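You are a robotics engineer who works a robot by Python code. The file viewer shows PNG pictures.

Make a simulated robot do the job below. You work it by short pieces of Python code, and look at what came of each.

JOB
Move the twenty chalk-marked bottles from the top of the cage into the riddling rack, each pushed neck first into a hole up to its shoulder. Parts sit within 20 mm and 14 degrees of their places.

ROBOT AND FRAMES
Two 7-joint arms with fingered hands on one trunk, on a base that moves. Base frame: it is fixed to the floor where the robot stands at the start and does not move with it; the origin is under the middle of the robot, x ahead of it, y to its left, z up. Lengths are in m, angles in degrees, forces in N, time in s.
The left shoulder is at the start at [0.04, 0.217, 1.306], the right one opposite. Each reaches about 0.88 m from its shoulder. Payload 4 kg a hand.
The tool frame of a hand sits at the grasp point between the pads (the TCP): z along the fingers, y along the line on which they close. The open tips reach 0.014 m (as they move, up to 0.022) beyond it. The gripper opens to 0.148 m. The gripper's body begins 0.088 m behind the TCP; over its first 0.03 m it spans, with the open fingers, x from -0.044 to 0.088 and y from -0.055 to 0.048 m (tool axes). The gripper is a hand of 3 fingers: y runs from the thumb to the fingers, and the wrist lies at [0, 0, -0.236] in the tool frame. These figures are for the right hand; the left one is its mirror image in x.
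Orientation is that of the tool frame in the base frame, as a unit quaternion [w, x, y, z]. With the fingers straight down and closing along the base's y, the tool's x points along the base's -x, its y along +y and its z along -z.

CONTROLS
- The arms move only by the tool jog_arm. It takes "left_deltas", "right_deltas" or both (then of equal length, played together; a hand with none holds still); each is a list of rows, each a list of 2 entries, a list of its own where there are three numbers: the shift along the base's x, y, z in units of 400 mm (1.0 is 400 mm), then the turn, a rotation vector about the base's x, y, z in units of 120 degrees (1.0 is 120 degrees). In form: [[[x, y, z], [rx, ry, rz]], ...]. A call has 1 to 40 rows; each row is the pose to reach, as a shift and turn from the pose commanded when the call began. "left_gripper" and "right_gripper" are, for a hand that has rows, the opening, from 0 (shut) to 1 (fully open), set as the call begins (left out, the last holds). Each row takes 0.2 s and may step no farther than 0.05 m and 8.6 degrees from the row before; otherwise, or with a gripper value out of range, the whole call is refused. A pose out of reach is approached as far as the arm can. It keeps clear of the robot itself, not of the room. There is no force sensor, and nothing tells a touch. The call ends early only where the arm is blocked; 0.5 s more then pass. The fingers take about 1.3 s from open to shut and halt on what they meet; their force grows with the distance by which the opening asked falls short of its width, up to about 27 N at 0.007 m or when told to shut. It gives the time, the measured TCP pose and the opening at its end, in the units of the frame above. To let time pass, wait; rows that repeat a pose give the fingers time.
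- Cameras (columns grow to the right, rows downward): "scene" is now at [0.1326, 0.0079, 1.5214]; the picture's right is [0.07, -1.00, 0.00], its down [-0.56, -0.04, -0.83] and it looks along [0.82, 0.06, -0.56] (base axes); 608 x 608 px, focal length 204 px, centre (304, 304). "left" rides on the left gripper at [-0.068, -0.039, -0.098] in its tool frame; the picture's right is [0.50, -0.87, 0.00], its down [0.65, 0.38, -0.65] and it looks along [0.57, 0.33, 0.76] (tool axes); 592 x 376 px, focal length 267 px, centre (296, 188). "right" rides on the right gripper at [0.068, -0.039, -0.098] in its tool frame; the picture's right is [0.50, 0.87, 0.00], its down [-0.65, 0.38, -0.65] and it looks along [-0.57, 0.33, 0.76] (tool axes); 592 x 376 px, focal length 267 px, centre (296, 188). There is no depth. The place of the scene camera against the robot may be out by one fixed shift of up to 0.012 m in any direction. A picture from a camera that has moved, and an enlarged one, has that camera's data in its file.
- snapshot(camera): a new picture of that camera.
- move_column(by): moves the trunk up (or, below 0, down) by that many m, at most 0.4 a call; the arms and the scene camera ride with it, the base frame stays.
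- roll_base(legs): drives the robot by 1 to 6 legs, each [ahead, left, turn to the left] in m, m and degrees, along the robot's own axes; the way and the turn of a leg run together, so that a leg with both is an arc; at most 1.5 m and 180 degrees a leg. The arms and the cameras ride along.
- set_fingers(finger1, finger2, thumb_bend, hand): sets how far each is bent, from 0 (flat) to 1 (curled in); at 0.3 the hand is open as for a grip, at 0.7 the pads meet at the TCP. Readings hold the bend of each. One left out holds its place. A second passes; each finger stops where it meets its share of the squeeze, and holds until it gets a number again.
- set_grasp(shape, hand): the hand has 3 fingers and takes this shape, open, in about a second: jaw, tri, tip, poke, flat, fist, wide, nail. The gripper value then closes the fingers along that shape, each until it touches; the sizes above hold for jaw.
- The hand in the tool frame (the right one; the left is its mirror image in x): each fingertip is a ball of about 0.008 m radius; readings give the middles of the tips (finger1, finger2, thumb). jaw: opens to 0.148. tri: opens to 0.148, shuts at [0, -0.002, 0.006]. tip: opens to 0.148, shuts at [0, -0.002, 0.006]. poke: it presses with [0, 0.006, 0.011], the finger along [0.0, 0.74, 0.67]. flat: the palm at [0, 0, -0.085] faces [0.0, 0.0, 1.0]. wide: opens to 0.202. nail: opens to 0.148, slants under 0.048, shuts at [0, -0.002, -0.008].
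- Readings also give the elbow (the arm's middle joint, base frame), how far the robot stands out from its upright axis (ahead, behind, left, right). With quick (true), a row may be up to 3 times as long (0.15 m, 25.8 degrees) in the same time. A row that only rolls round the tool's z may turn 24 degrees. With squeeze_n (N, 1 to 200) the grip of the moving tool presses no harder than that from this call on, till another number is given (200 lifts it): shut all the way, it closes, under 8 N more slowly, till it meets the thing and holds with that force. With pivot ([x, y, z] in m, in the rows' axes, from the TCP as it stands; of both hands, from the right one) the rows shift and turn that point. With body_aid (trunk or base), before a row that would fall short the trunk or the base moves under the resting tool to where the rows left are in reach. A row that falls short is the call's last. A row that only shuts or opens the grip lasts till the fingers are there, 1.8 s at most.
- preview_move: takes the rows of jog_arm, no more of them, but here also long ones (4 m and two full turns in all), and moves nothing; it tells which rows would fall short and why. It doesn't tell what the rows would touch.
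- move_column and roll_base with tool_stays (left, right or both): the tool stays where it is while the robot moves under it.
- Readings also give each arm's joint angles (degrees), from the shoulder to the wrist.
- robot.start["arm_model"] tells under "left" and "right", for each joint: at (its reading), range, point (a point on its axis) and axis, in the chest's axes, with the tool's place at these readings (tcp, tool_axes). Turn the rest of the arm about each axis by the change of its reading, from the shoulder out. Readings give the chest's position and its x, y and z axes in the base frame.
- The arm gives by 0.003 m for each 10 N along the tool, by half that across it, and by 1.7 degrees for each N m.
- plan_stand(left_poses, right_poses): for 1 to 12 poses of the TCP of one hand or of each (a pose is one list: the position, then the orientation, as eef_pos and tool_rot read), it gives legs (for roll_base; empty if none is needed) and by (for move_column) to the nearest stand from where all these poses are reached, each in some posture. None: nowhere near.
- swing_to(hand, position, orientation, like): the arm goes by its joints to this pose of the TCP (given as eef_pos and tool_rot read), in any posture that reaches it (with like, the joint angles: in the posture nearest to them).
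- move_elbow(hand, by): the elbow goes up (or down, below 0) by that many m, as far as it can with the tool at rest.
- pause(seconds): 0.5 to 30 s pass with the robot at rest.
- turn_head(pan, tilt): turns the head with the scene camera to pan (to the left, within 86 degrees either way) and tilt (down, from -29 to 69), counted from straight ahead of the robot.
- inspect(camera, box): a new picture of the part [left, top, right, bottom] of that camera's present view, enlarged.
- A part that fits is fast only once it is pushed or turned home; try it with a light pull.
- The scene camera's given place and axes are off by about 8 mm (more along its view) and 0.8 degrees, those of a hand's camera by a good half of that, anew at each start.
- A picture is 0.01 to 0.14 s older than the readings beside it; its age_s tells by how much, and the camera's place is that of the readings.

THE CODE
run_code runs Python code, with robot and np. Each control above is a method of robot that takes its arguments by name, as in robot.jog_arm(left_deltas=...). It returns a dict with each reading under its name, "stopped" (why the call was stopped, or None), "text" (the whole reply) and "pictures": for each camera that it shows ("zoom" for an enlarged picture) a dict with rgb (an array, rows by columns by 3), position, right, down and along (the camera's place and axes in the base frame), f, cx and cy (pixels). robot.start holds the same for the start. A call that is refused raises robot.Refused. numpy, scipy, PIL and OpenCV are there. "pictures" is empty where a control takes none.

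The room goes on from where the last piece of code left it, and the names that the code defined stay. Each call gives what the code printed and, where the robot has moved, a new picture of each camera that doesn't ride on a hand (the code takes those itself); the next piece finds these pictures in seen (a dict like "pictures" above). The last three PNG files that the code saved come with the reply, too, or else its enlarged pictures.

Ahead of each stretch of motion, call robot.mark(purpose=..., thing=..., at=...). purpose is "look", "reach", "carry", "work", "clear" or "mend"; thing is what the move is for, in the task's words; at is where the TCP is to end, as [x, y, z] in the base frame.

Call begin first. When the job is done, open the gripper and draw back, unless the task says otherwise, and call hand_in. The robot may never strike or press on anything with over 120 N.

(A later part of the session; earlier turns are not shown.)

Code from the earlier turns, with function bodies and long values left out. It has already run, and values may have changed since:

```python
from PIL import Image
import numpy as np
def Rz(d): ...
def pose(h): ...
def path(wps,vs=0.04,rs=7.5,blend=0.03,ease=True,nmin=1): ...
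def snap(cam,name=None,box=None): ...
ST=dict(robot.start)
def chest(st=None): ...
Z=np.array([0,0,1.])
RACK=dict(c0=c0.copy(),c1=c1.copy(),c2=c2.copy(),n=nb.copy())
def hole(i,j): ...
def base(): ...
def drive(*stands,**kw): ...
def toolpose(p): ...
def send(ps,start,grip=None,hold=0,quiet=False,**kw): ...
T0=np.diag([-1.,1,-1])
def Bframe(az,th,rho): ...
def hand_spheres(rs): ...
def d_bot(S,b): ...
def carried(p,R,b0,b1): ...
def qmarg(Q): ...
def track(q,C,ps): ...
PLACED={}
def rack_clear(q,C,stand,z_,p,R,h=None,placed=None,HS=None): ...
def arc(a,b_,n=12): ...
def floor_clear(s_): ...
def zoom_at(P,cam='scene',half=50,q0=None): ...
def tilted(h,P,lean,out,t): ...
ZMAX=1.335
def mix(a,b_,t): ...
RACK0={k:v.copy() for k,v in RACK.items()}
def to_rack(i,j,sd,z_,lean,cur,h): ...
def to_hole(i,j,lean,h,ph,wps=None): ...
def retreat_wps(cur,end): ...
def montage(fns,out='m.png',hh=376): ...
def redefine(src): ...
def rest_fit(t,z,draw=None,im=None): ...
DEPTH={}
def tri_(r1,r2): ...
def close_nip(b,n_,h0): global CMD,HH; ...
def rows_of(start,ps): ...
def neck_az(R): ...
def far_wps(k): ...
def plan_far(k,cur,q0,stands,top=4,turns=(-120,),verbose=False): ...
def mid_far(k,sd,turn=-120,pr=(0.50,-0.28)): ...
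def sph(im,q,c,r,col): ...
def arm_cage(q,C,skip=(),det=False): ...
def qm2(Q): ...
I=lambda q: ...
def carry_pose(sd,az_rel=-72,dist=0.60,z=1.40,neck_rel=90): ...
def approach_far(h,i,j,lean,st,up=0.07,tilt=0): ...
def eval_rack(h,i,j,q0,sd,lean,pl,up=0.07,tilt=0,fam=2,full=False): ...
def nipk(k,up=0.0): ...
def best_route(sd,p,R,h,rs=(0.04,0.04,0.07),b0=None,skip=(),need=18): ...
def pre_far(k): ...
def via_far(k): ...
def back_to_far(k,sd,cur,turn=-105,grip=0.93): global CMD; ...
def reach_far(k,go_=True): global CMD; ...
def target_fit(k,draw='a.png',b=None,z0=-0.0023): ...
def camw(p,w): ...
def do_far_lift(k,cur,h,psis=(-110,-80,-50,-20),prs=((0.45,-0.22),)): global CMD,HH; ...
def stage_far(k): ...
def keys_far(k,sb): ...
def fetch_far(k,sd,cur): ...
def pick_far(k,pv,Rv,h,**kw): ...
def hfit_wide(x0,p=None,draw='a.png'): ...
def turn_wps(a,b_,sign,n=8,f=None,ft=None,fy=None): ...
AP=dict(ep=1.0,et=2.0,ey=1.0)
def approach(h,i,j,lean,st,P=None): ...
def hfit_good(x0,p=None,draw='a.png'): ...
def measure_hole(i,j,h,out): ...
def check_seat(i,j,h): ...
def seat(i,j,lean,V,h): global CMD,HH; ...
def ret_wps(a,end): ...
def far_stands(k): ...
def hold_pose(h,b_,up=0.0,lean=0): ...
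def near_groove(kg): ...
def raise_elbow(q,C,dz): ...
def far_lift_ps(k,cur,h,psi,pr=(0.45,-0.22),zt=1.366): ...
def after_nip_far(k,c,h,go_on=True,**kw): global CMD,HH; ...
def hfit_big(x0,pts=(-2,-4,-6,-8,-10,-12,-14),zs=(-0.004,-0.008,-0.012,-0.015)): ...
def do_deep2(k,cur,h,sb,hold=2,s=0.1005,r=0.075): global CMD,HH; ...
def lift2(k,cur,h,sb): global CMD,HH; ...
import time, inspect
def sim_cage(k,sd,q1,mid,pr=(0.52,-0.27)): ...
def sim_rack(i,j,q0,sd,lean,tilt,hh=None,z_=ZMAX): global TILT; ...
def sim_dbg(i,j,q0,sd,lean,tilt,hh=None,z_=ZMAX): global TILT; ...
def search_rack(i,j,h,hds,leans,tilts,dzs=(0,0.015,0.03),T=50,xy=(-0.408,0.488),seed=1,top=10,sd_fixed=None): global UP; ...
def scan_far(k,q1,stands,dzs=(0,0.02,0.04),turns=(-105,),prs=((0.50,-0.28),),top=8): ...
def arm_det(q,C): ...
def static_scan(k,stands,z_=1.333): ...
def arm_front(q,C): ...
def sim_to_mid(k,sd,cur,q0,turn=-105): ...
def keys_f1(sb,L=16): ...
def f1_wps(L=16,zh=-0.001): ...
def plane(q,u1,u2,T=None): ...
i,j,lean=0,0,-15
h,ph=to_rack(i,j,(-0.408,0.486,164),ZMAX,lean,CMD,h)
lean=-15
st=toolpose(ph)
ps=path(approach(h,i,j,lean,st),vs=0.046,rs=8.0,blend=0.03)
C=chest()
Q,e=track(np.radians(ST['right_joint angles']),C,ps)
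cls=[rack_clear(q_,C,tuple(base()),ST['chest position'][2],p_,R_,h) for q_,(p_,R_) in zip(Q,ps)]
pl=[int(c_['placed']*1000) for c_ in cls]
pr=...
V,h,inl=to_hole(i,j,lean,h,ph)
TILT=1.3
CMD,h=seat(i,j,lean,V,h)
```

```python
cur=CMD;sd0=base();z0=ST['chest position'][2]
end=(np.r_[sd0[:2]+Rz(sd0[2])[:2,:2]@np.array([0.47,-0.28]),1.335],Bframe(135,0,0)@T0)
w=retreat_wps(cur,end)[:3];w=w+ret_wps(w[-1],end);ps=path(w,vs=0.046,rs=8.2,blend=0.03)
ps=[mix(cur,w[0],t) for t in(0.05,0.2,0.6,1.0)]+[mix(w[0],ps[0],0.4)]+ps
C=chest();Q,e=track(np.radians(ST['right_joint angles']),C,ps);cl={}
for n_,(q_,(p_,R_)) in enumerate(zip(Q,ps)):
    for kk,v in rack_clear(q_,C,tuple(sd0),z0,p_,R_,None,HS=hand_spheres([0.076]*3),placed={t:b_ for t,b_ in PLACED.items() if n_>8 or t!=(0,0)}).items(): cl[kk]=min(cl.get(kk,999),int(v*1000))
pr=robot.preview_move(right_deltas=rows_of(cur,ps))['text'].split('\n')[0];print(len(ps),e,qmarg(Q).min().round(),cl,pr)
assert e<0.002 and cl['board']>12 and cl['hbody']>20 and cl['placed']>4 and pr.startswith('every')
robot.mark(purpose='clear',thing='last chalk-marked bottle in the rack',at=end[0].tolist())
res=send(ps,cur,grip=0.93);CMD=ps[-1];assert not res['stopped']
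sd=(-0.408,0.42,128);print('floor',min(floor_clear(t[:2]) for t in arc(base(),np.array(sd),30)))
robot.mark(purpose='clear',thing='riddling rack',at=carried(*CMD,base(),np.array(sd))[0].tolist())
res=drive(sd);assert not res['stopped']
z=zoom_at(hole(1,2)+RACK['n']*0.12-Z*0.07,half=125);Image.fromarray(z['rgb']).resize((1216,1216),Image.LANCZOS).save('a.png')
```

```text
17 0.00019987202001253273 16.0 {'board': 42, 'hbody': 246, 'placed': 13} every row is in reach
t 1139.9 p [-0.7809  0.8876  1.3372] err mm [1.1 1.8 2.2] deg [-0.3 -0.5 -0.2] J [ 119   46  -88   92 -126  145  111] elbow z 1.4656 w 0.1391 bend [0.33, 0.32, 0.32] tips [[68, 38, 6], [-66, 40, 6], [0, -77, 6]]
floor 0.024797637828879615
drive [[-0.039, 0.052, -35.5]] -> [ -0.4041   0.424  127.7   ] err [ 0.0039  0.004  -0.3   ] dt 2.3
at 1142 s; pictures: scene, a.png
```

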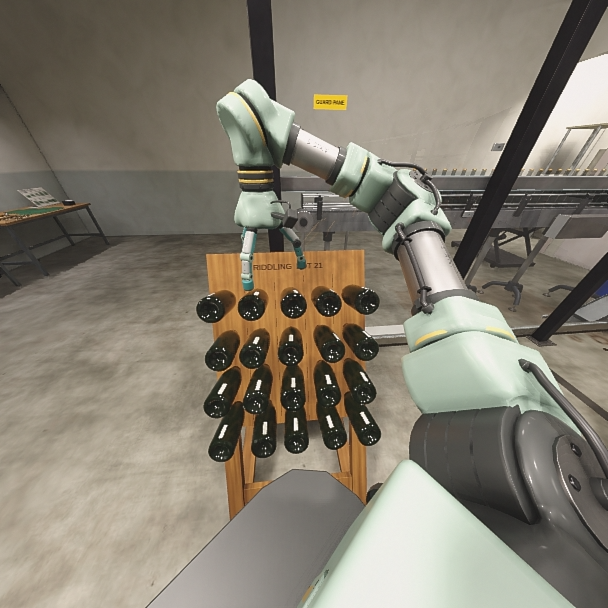

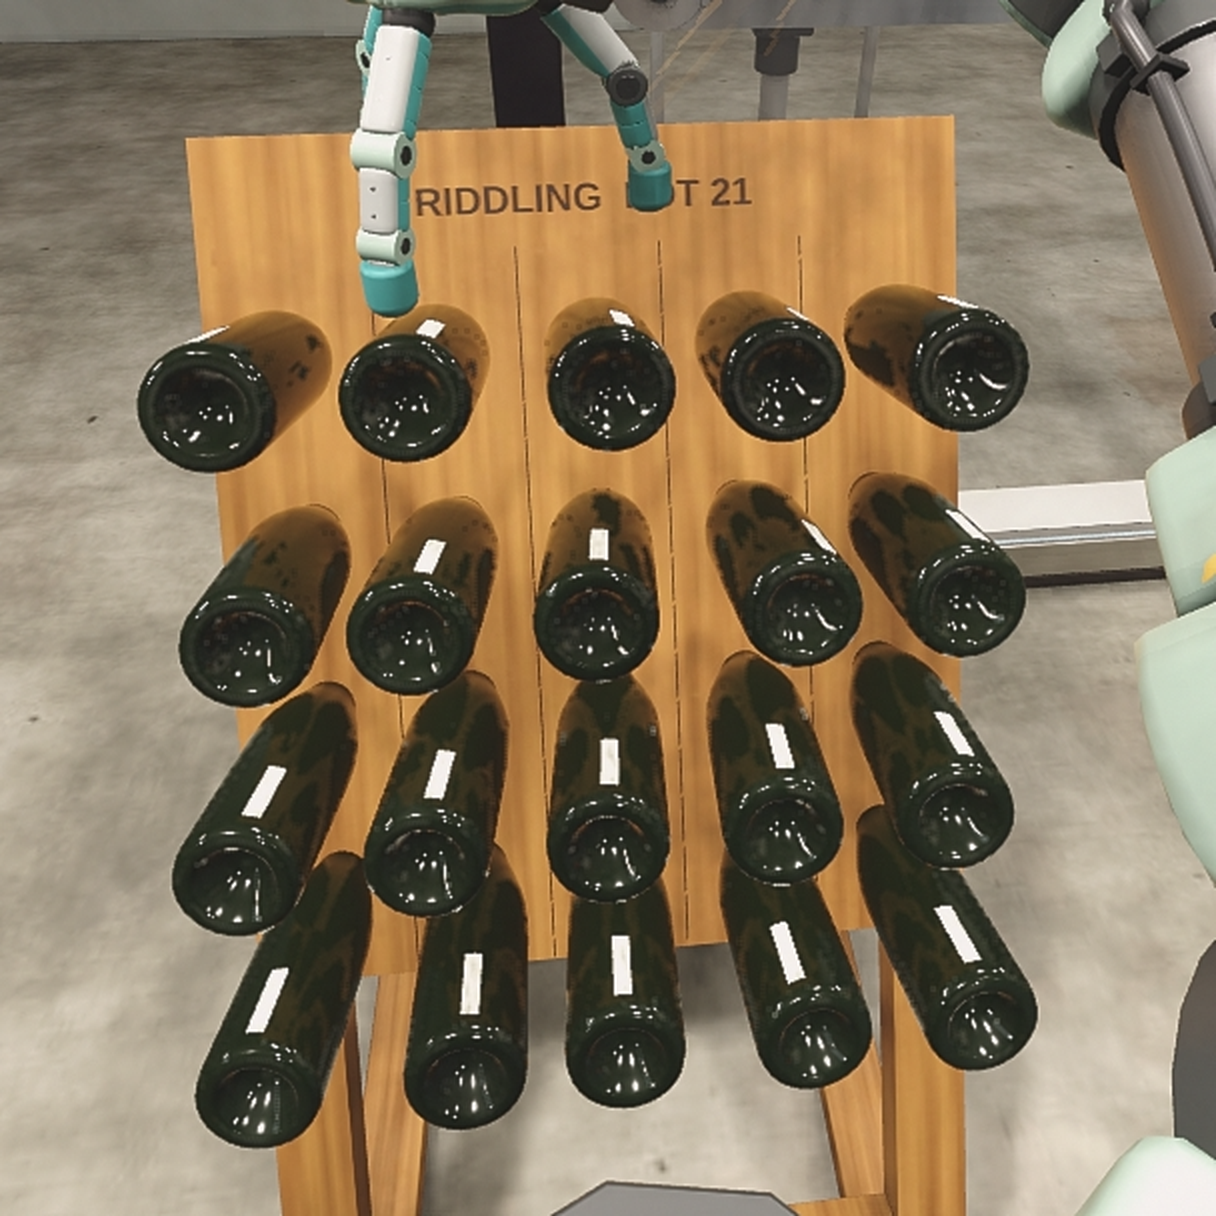

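```python
import io,contextlib
RACK.update({k_:v.copy() for k_,v in RACK0.items()});RACK['c0']=RACK['c0']+np.array([0.0007,-0.0016,-0.0025])
rf_src=inspect.getsource(rest_fit)
redefine(rf_src.replace("def rest_fit(t,z,draw=None,im=None,sag0=6.5):","def rest_fit2(t,z,draw=None,im=None,sag0=6.5,yaw0=0):").replace("x0=np.array([0.087,0,sag0,0,0,0.0])","x0=np.array([0.087,yaw0,sag0,0,0,0.0])").replace("B([0.087,0,sag0,r,0,0])","B([0.087,yaw0,sag0,r,0,0])"))
res_={}
for i_ in range(4):
    row=[]
    for j_ in range(5):
        z=zoom_at(hole(i_,j_)+RACK['n']*0.15,half=50);best=None
        for sg in(5.5,7):
            for yw in(-3,-1.5,0,1.5,3):
                with contextlib.redirect_stdout(io.StringIO()): x,inl=rest_fit2((i_,j_),z,sag0=sg,yaw0=yw)
                if best is None or sum(inl)>best[0]: best=(sum(inl),x)
        res_[i_,j_]=best;row.append('%.0f mm (yaw %+.1f sag %.1f n%d)'%(best[1][0]*1000,best[1][1],best[1][2],best[0]))
    print(i_,' | '.join(row))
print(ST['right_eef_pos'],ST['right_gripper_width'],ST['left_eef_pos'],ST['left_gripper_width'])
Sh=hand_spheres([0.077]*3);p_,R_=pose('right');print('hand to nearest bottle %.3f'%min(d_bot(np.c_[p_+Sh[:,:3]@R_.T,Sh[:,3]],b_).min() for b_ in PLACED.values()))
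Image.fromarray(snap('right')['rgb']).resize((1184,752)).save('b.png')
```

```text
Traceback (most recent call last):
  File "code325", line 12, in <module>
    with contextlib.redirect_stdout(io.StringIO()): x,inl=rest_fit2((i_,j_),z,sag0=sg,yaw0=yw)
                                                          ~~~~~~~~~^^^^^^^^^^^^^^^^^^^^^^^^^^^
ValueError: operands could not be broadcast together with shapes (4,2) (20,2)
at 1142 s; pictures: 1367_zoom.png
```

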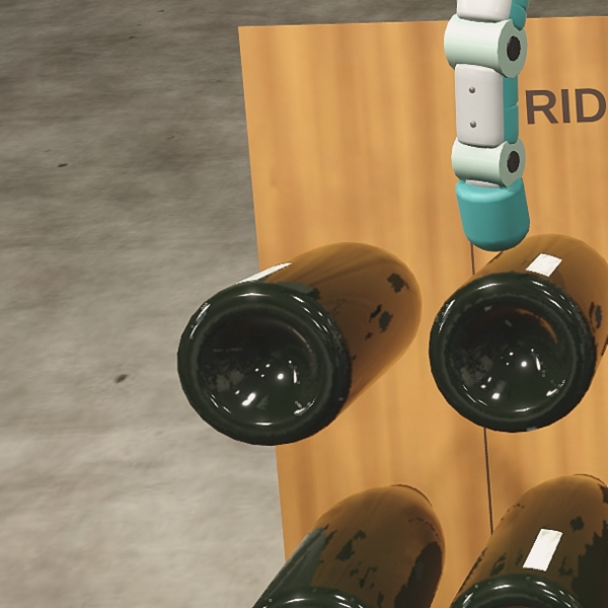

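```python
res_={}
for i_ in range(4):
    row=[]
    for j_ in range(5):
        z=zoom_at(hole(i_,j_)+RACK['n']*0.15,half=50);best=None
        for sg in(5.5,7):
            for yw in(-3,-1.5,0,1.5,3):
                try:
                    with contextlib.redirect_stdout(io.StringIO()): x,inl=rest_fit2((i_,j_),z,sag0=sg,yaw0=yw)
                except (ValueError,IndexError): continue
                if best is None or sum(inl)>best[0]: best=(sum(inl),x)
        res_[i_,j_]=best;row.append('none' if best is None else '%.0f mm (yaw %+.1f sag %.1f n%d)'%(best[1][0]*1000,best[1][1],best[1][2],best[0]))
    print(i_,' | '.join(row))
print(ST['right_eef_pos'],ST['right_gripper_width'],ST['left_eef_pos'],ST['left_gripper_width'])
Sh=hand_spheres([0.077]*3);p_,R_=pose('right');print('hand to nearest bottle %.3f'%min(d_bot(np.c_[p_+Sh[:,:3]@R_.T,Sh[:,3]],b_).min() for b_ in PLACED.values()))
Image.fromarray(snap('right')['rgb']).resize((1184,752)).save('b.png')
```

```text
0 87 mm (yaw -0.4 sag 6.3 n38) | 91 mm (yaw -0.7 sag 6.6 n60) | 91 mm (yaw +2.4 sag 6.6 n65) | 90 mm (yaw -0.1 sag 6.6 n40) | 85 mm (yaw +0.4 sag 6.3 n40)
1 89 mm (yaw +2.2 sag 6.6 n40) | 88 mm (yaw -2.5 sag 6.4 n65) | 88 mm (yaw -2.6 sag 6.4 n64) | 89 mm (yaw +2.3 sag 6.5 n65) | 86 mm (yaw -0.4 sag 6.5 n66)
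2 88 mm (yaw -2.8 sag 6.8 n63) | 90 mm (yaw -2.8 sag 6.8 n56) | 89 mm (yaw -2.4 sag 6.8 n66) | 87 mm (yaw -2.7 sag 6.2 n61) | 88 mm (yaw -2.7 sag 6.3 n57)
3 90 mm (yaw -2.7 sag 6.9 n68) | 89 mm (yaw +1.9 sag 7.2 n68) | 90 mm (yaw -1.1 sag 6.6 n63) | 90 mm (yaw +2.3 sag 6.7 n68) | 90 mm (yaw +2.4 sag 6.8 n68)
[-0.4739, 0.9667, 1.3361] 0.1391 [-0.8774, 0.45, 1.4821] 0.1478
hand to nearest bottle 0.153
at 1142 s; pictures: b.png
```

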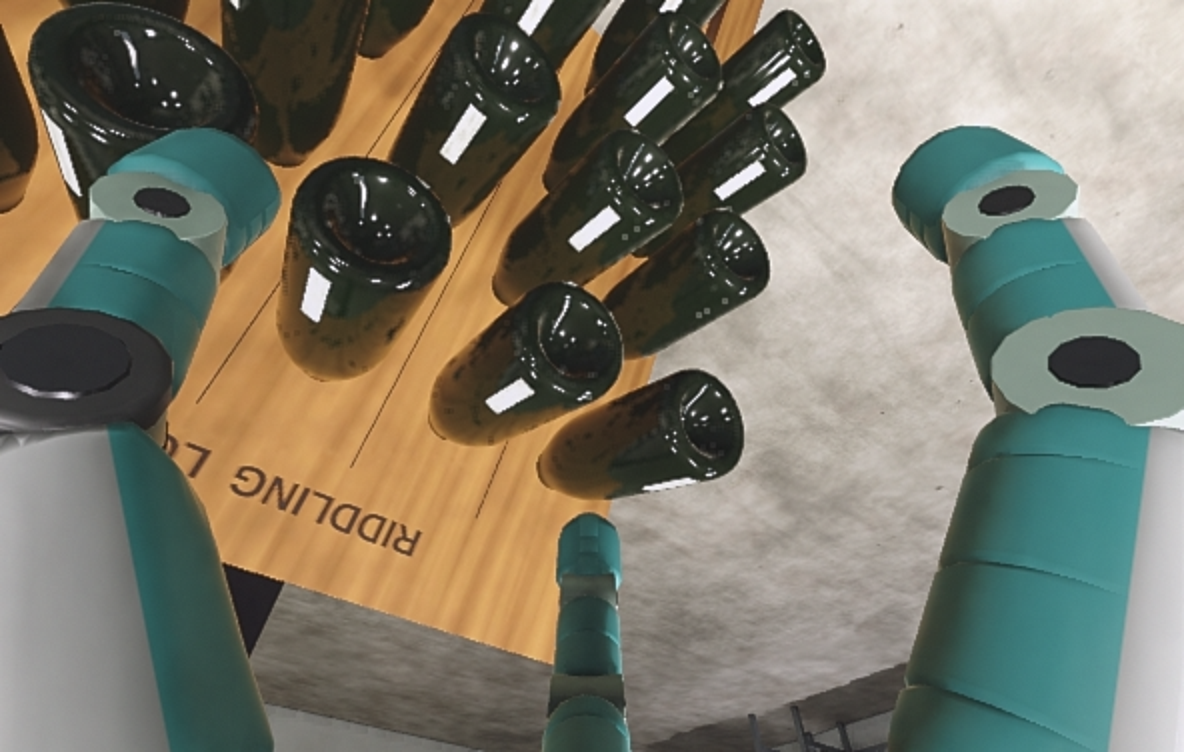

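Request:
hand_in()

```text
Handed in.
```

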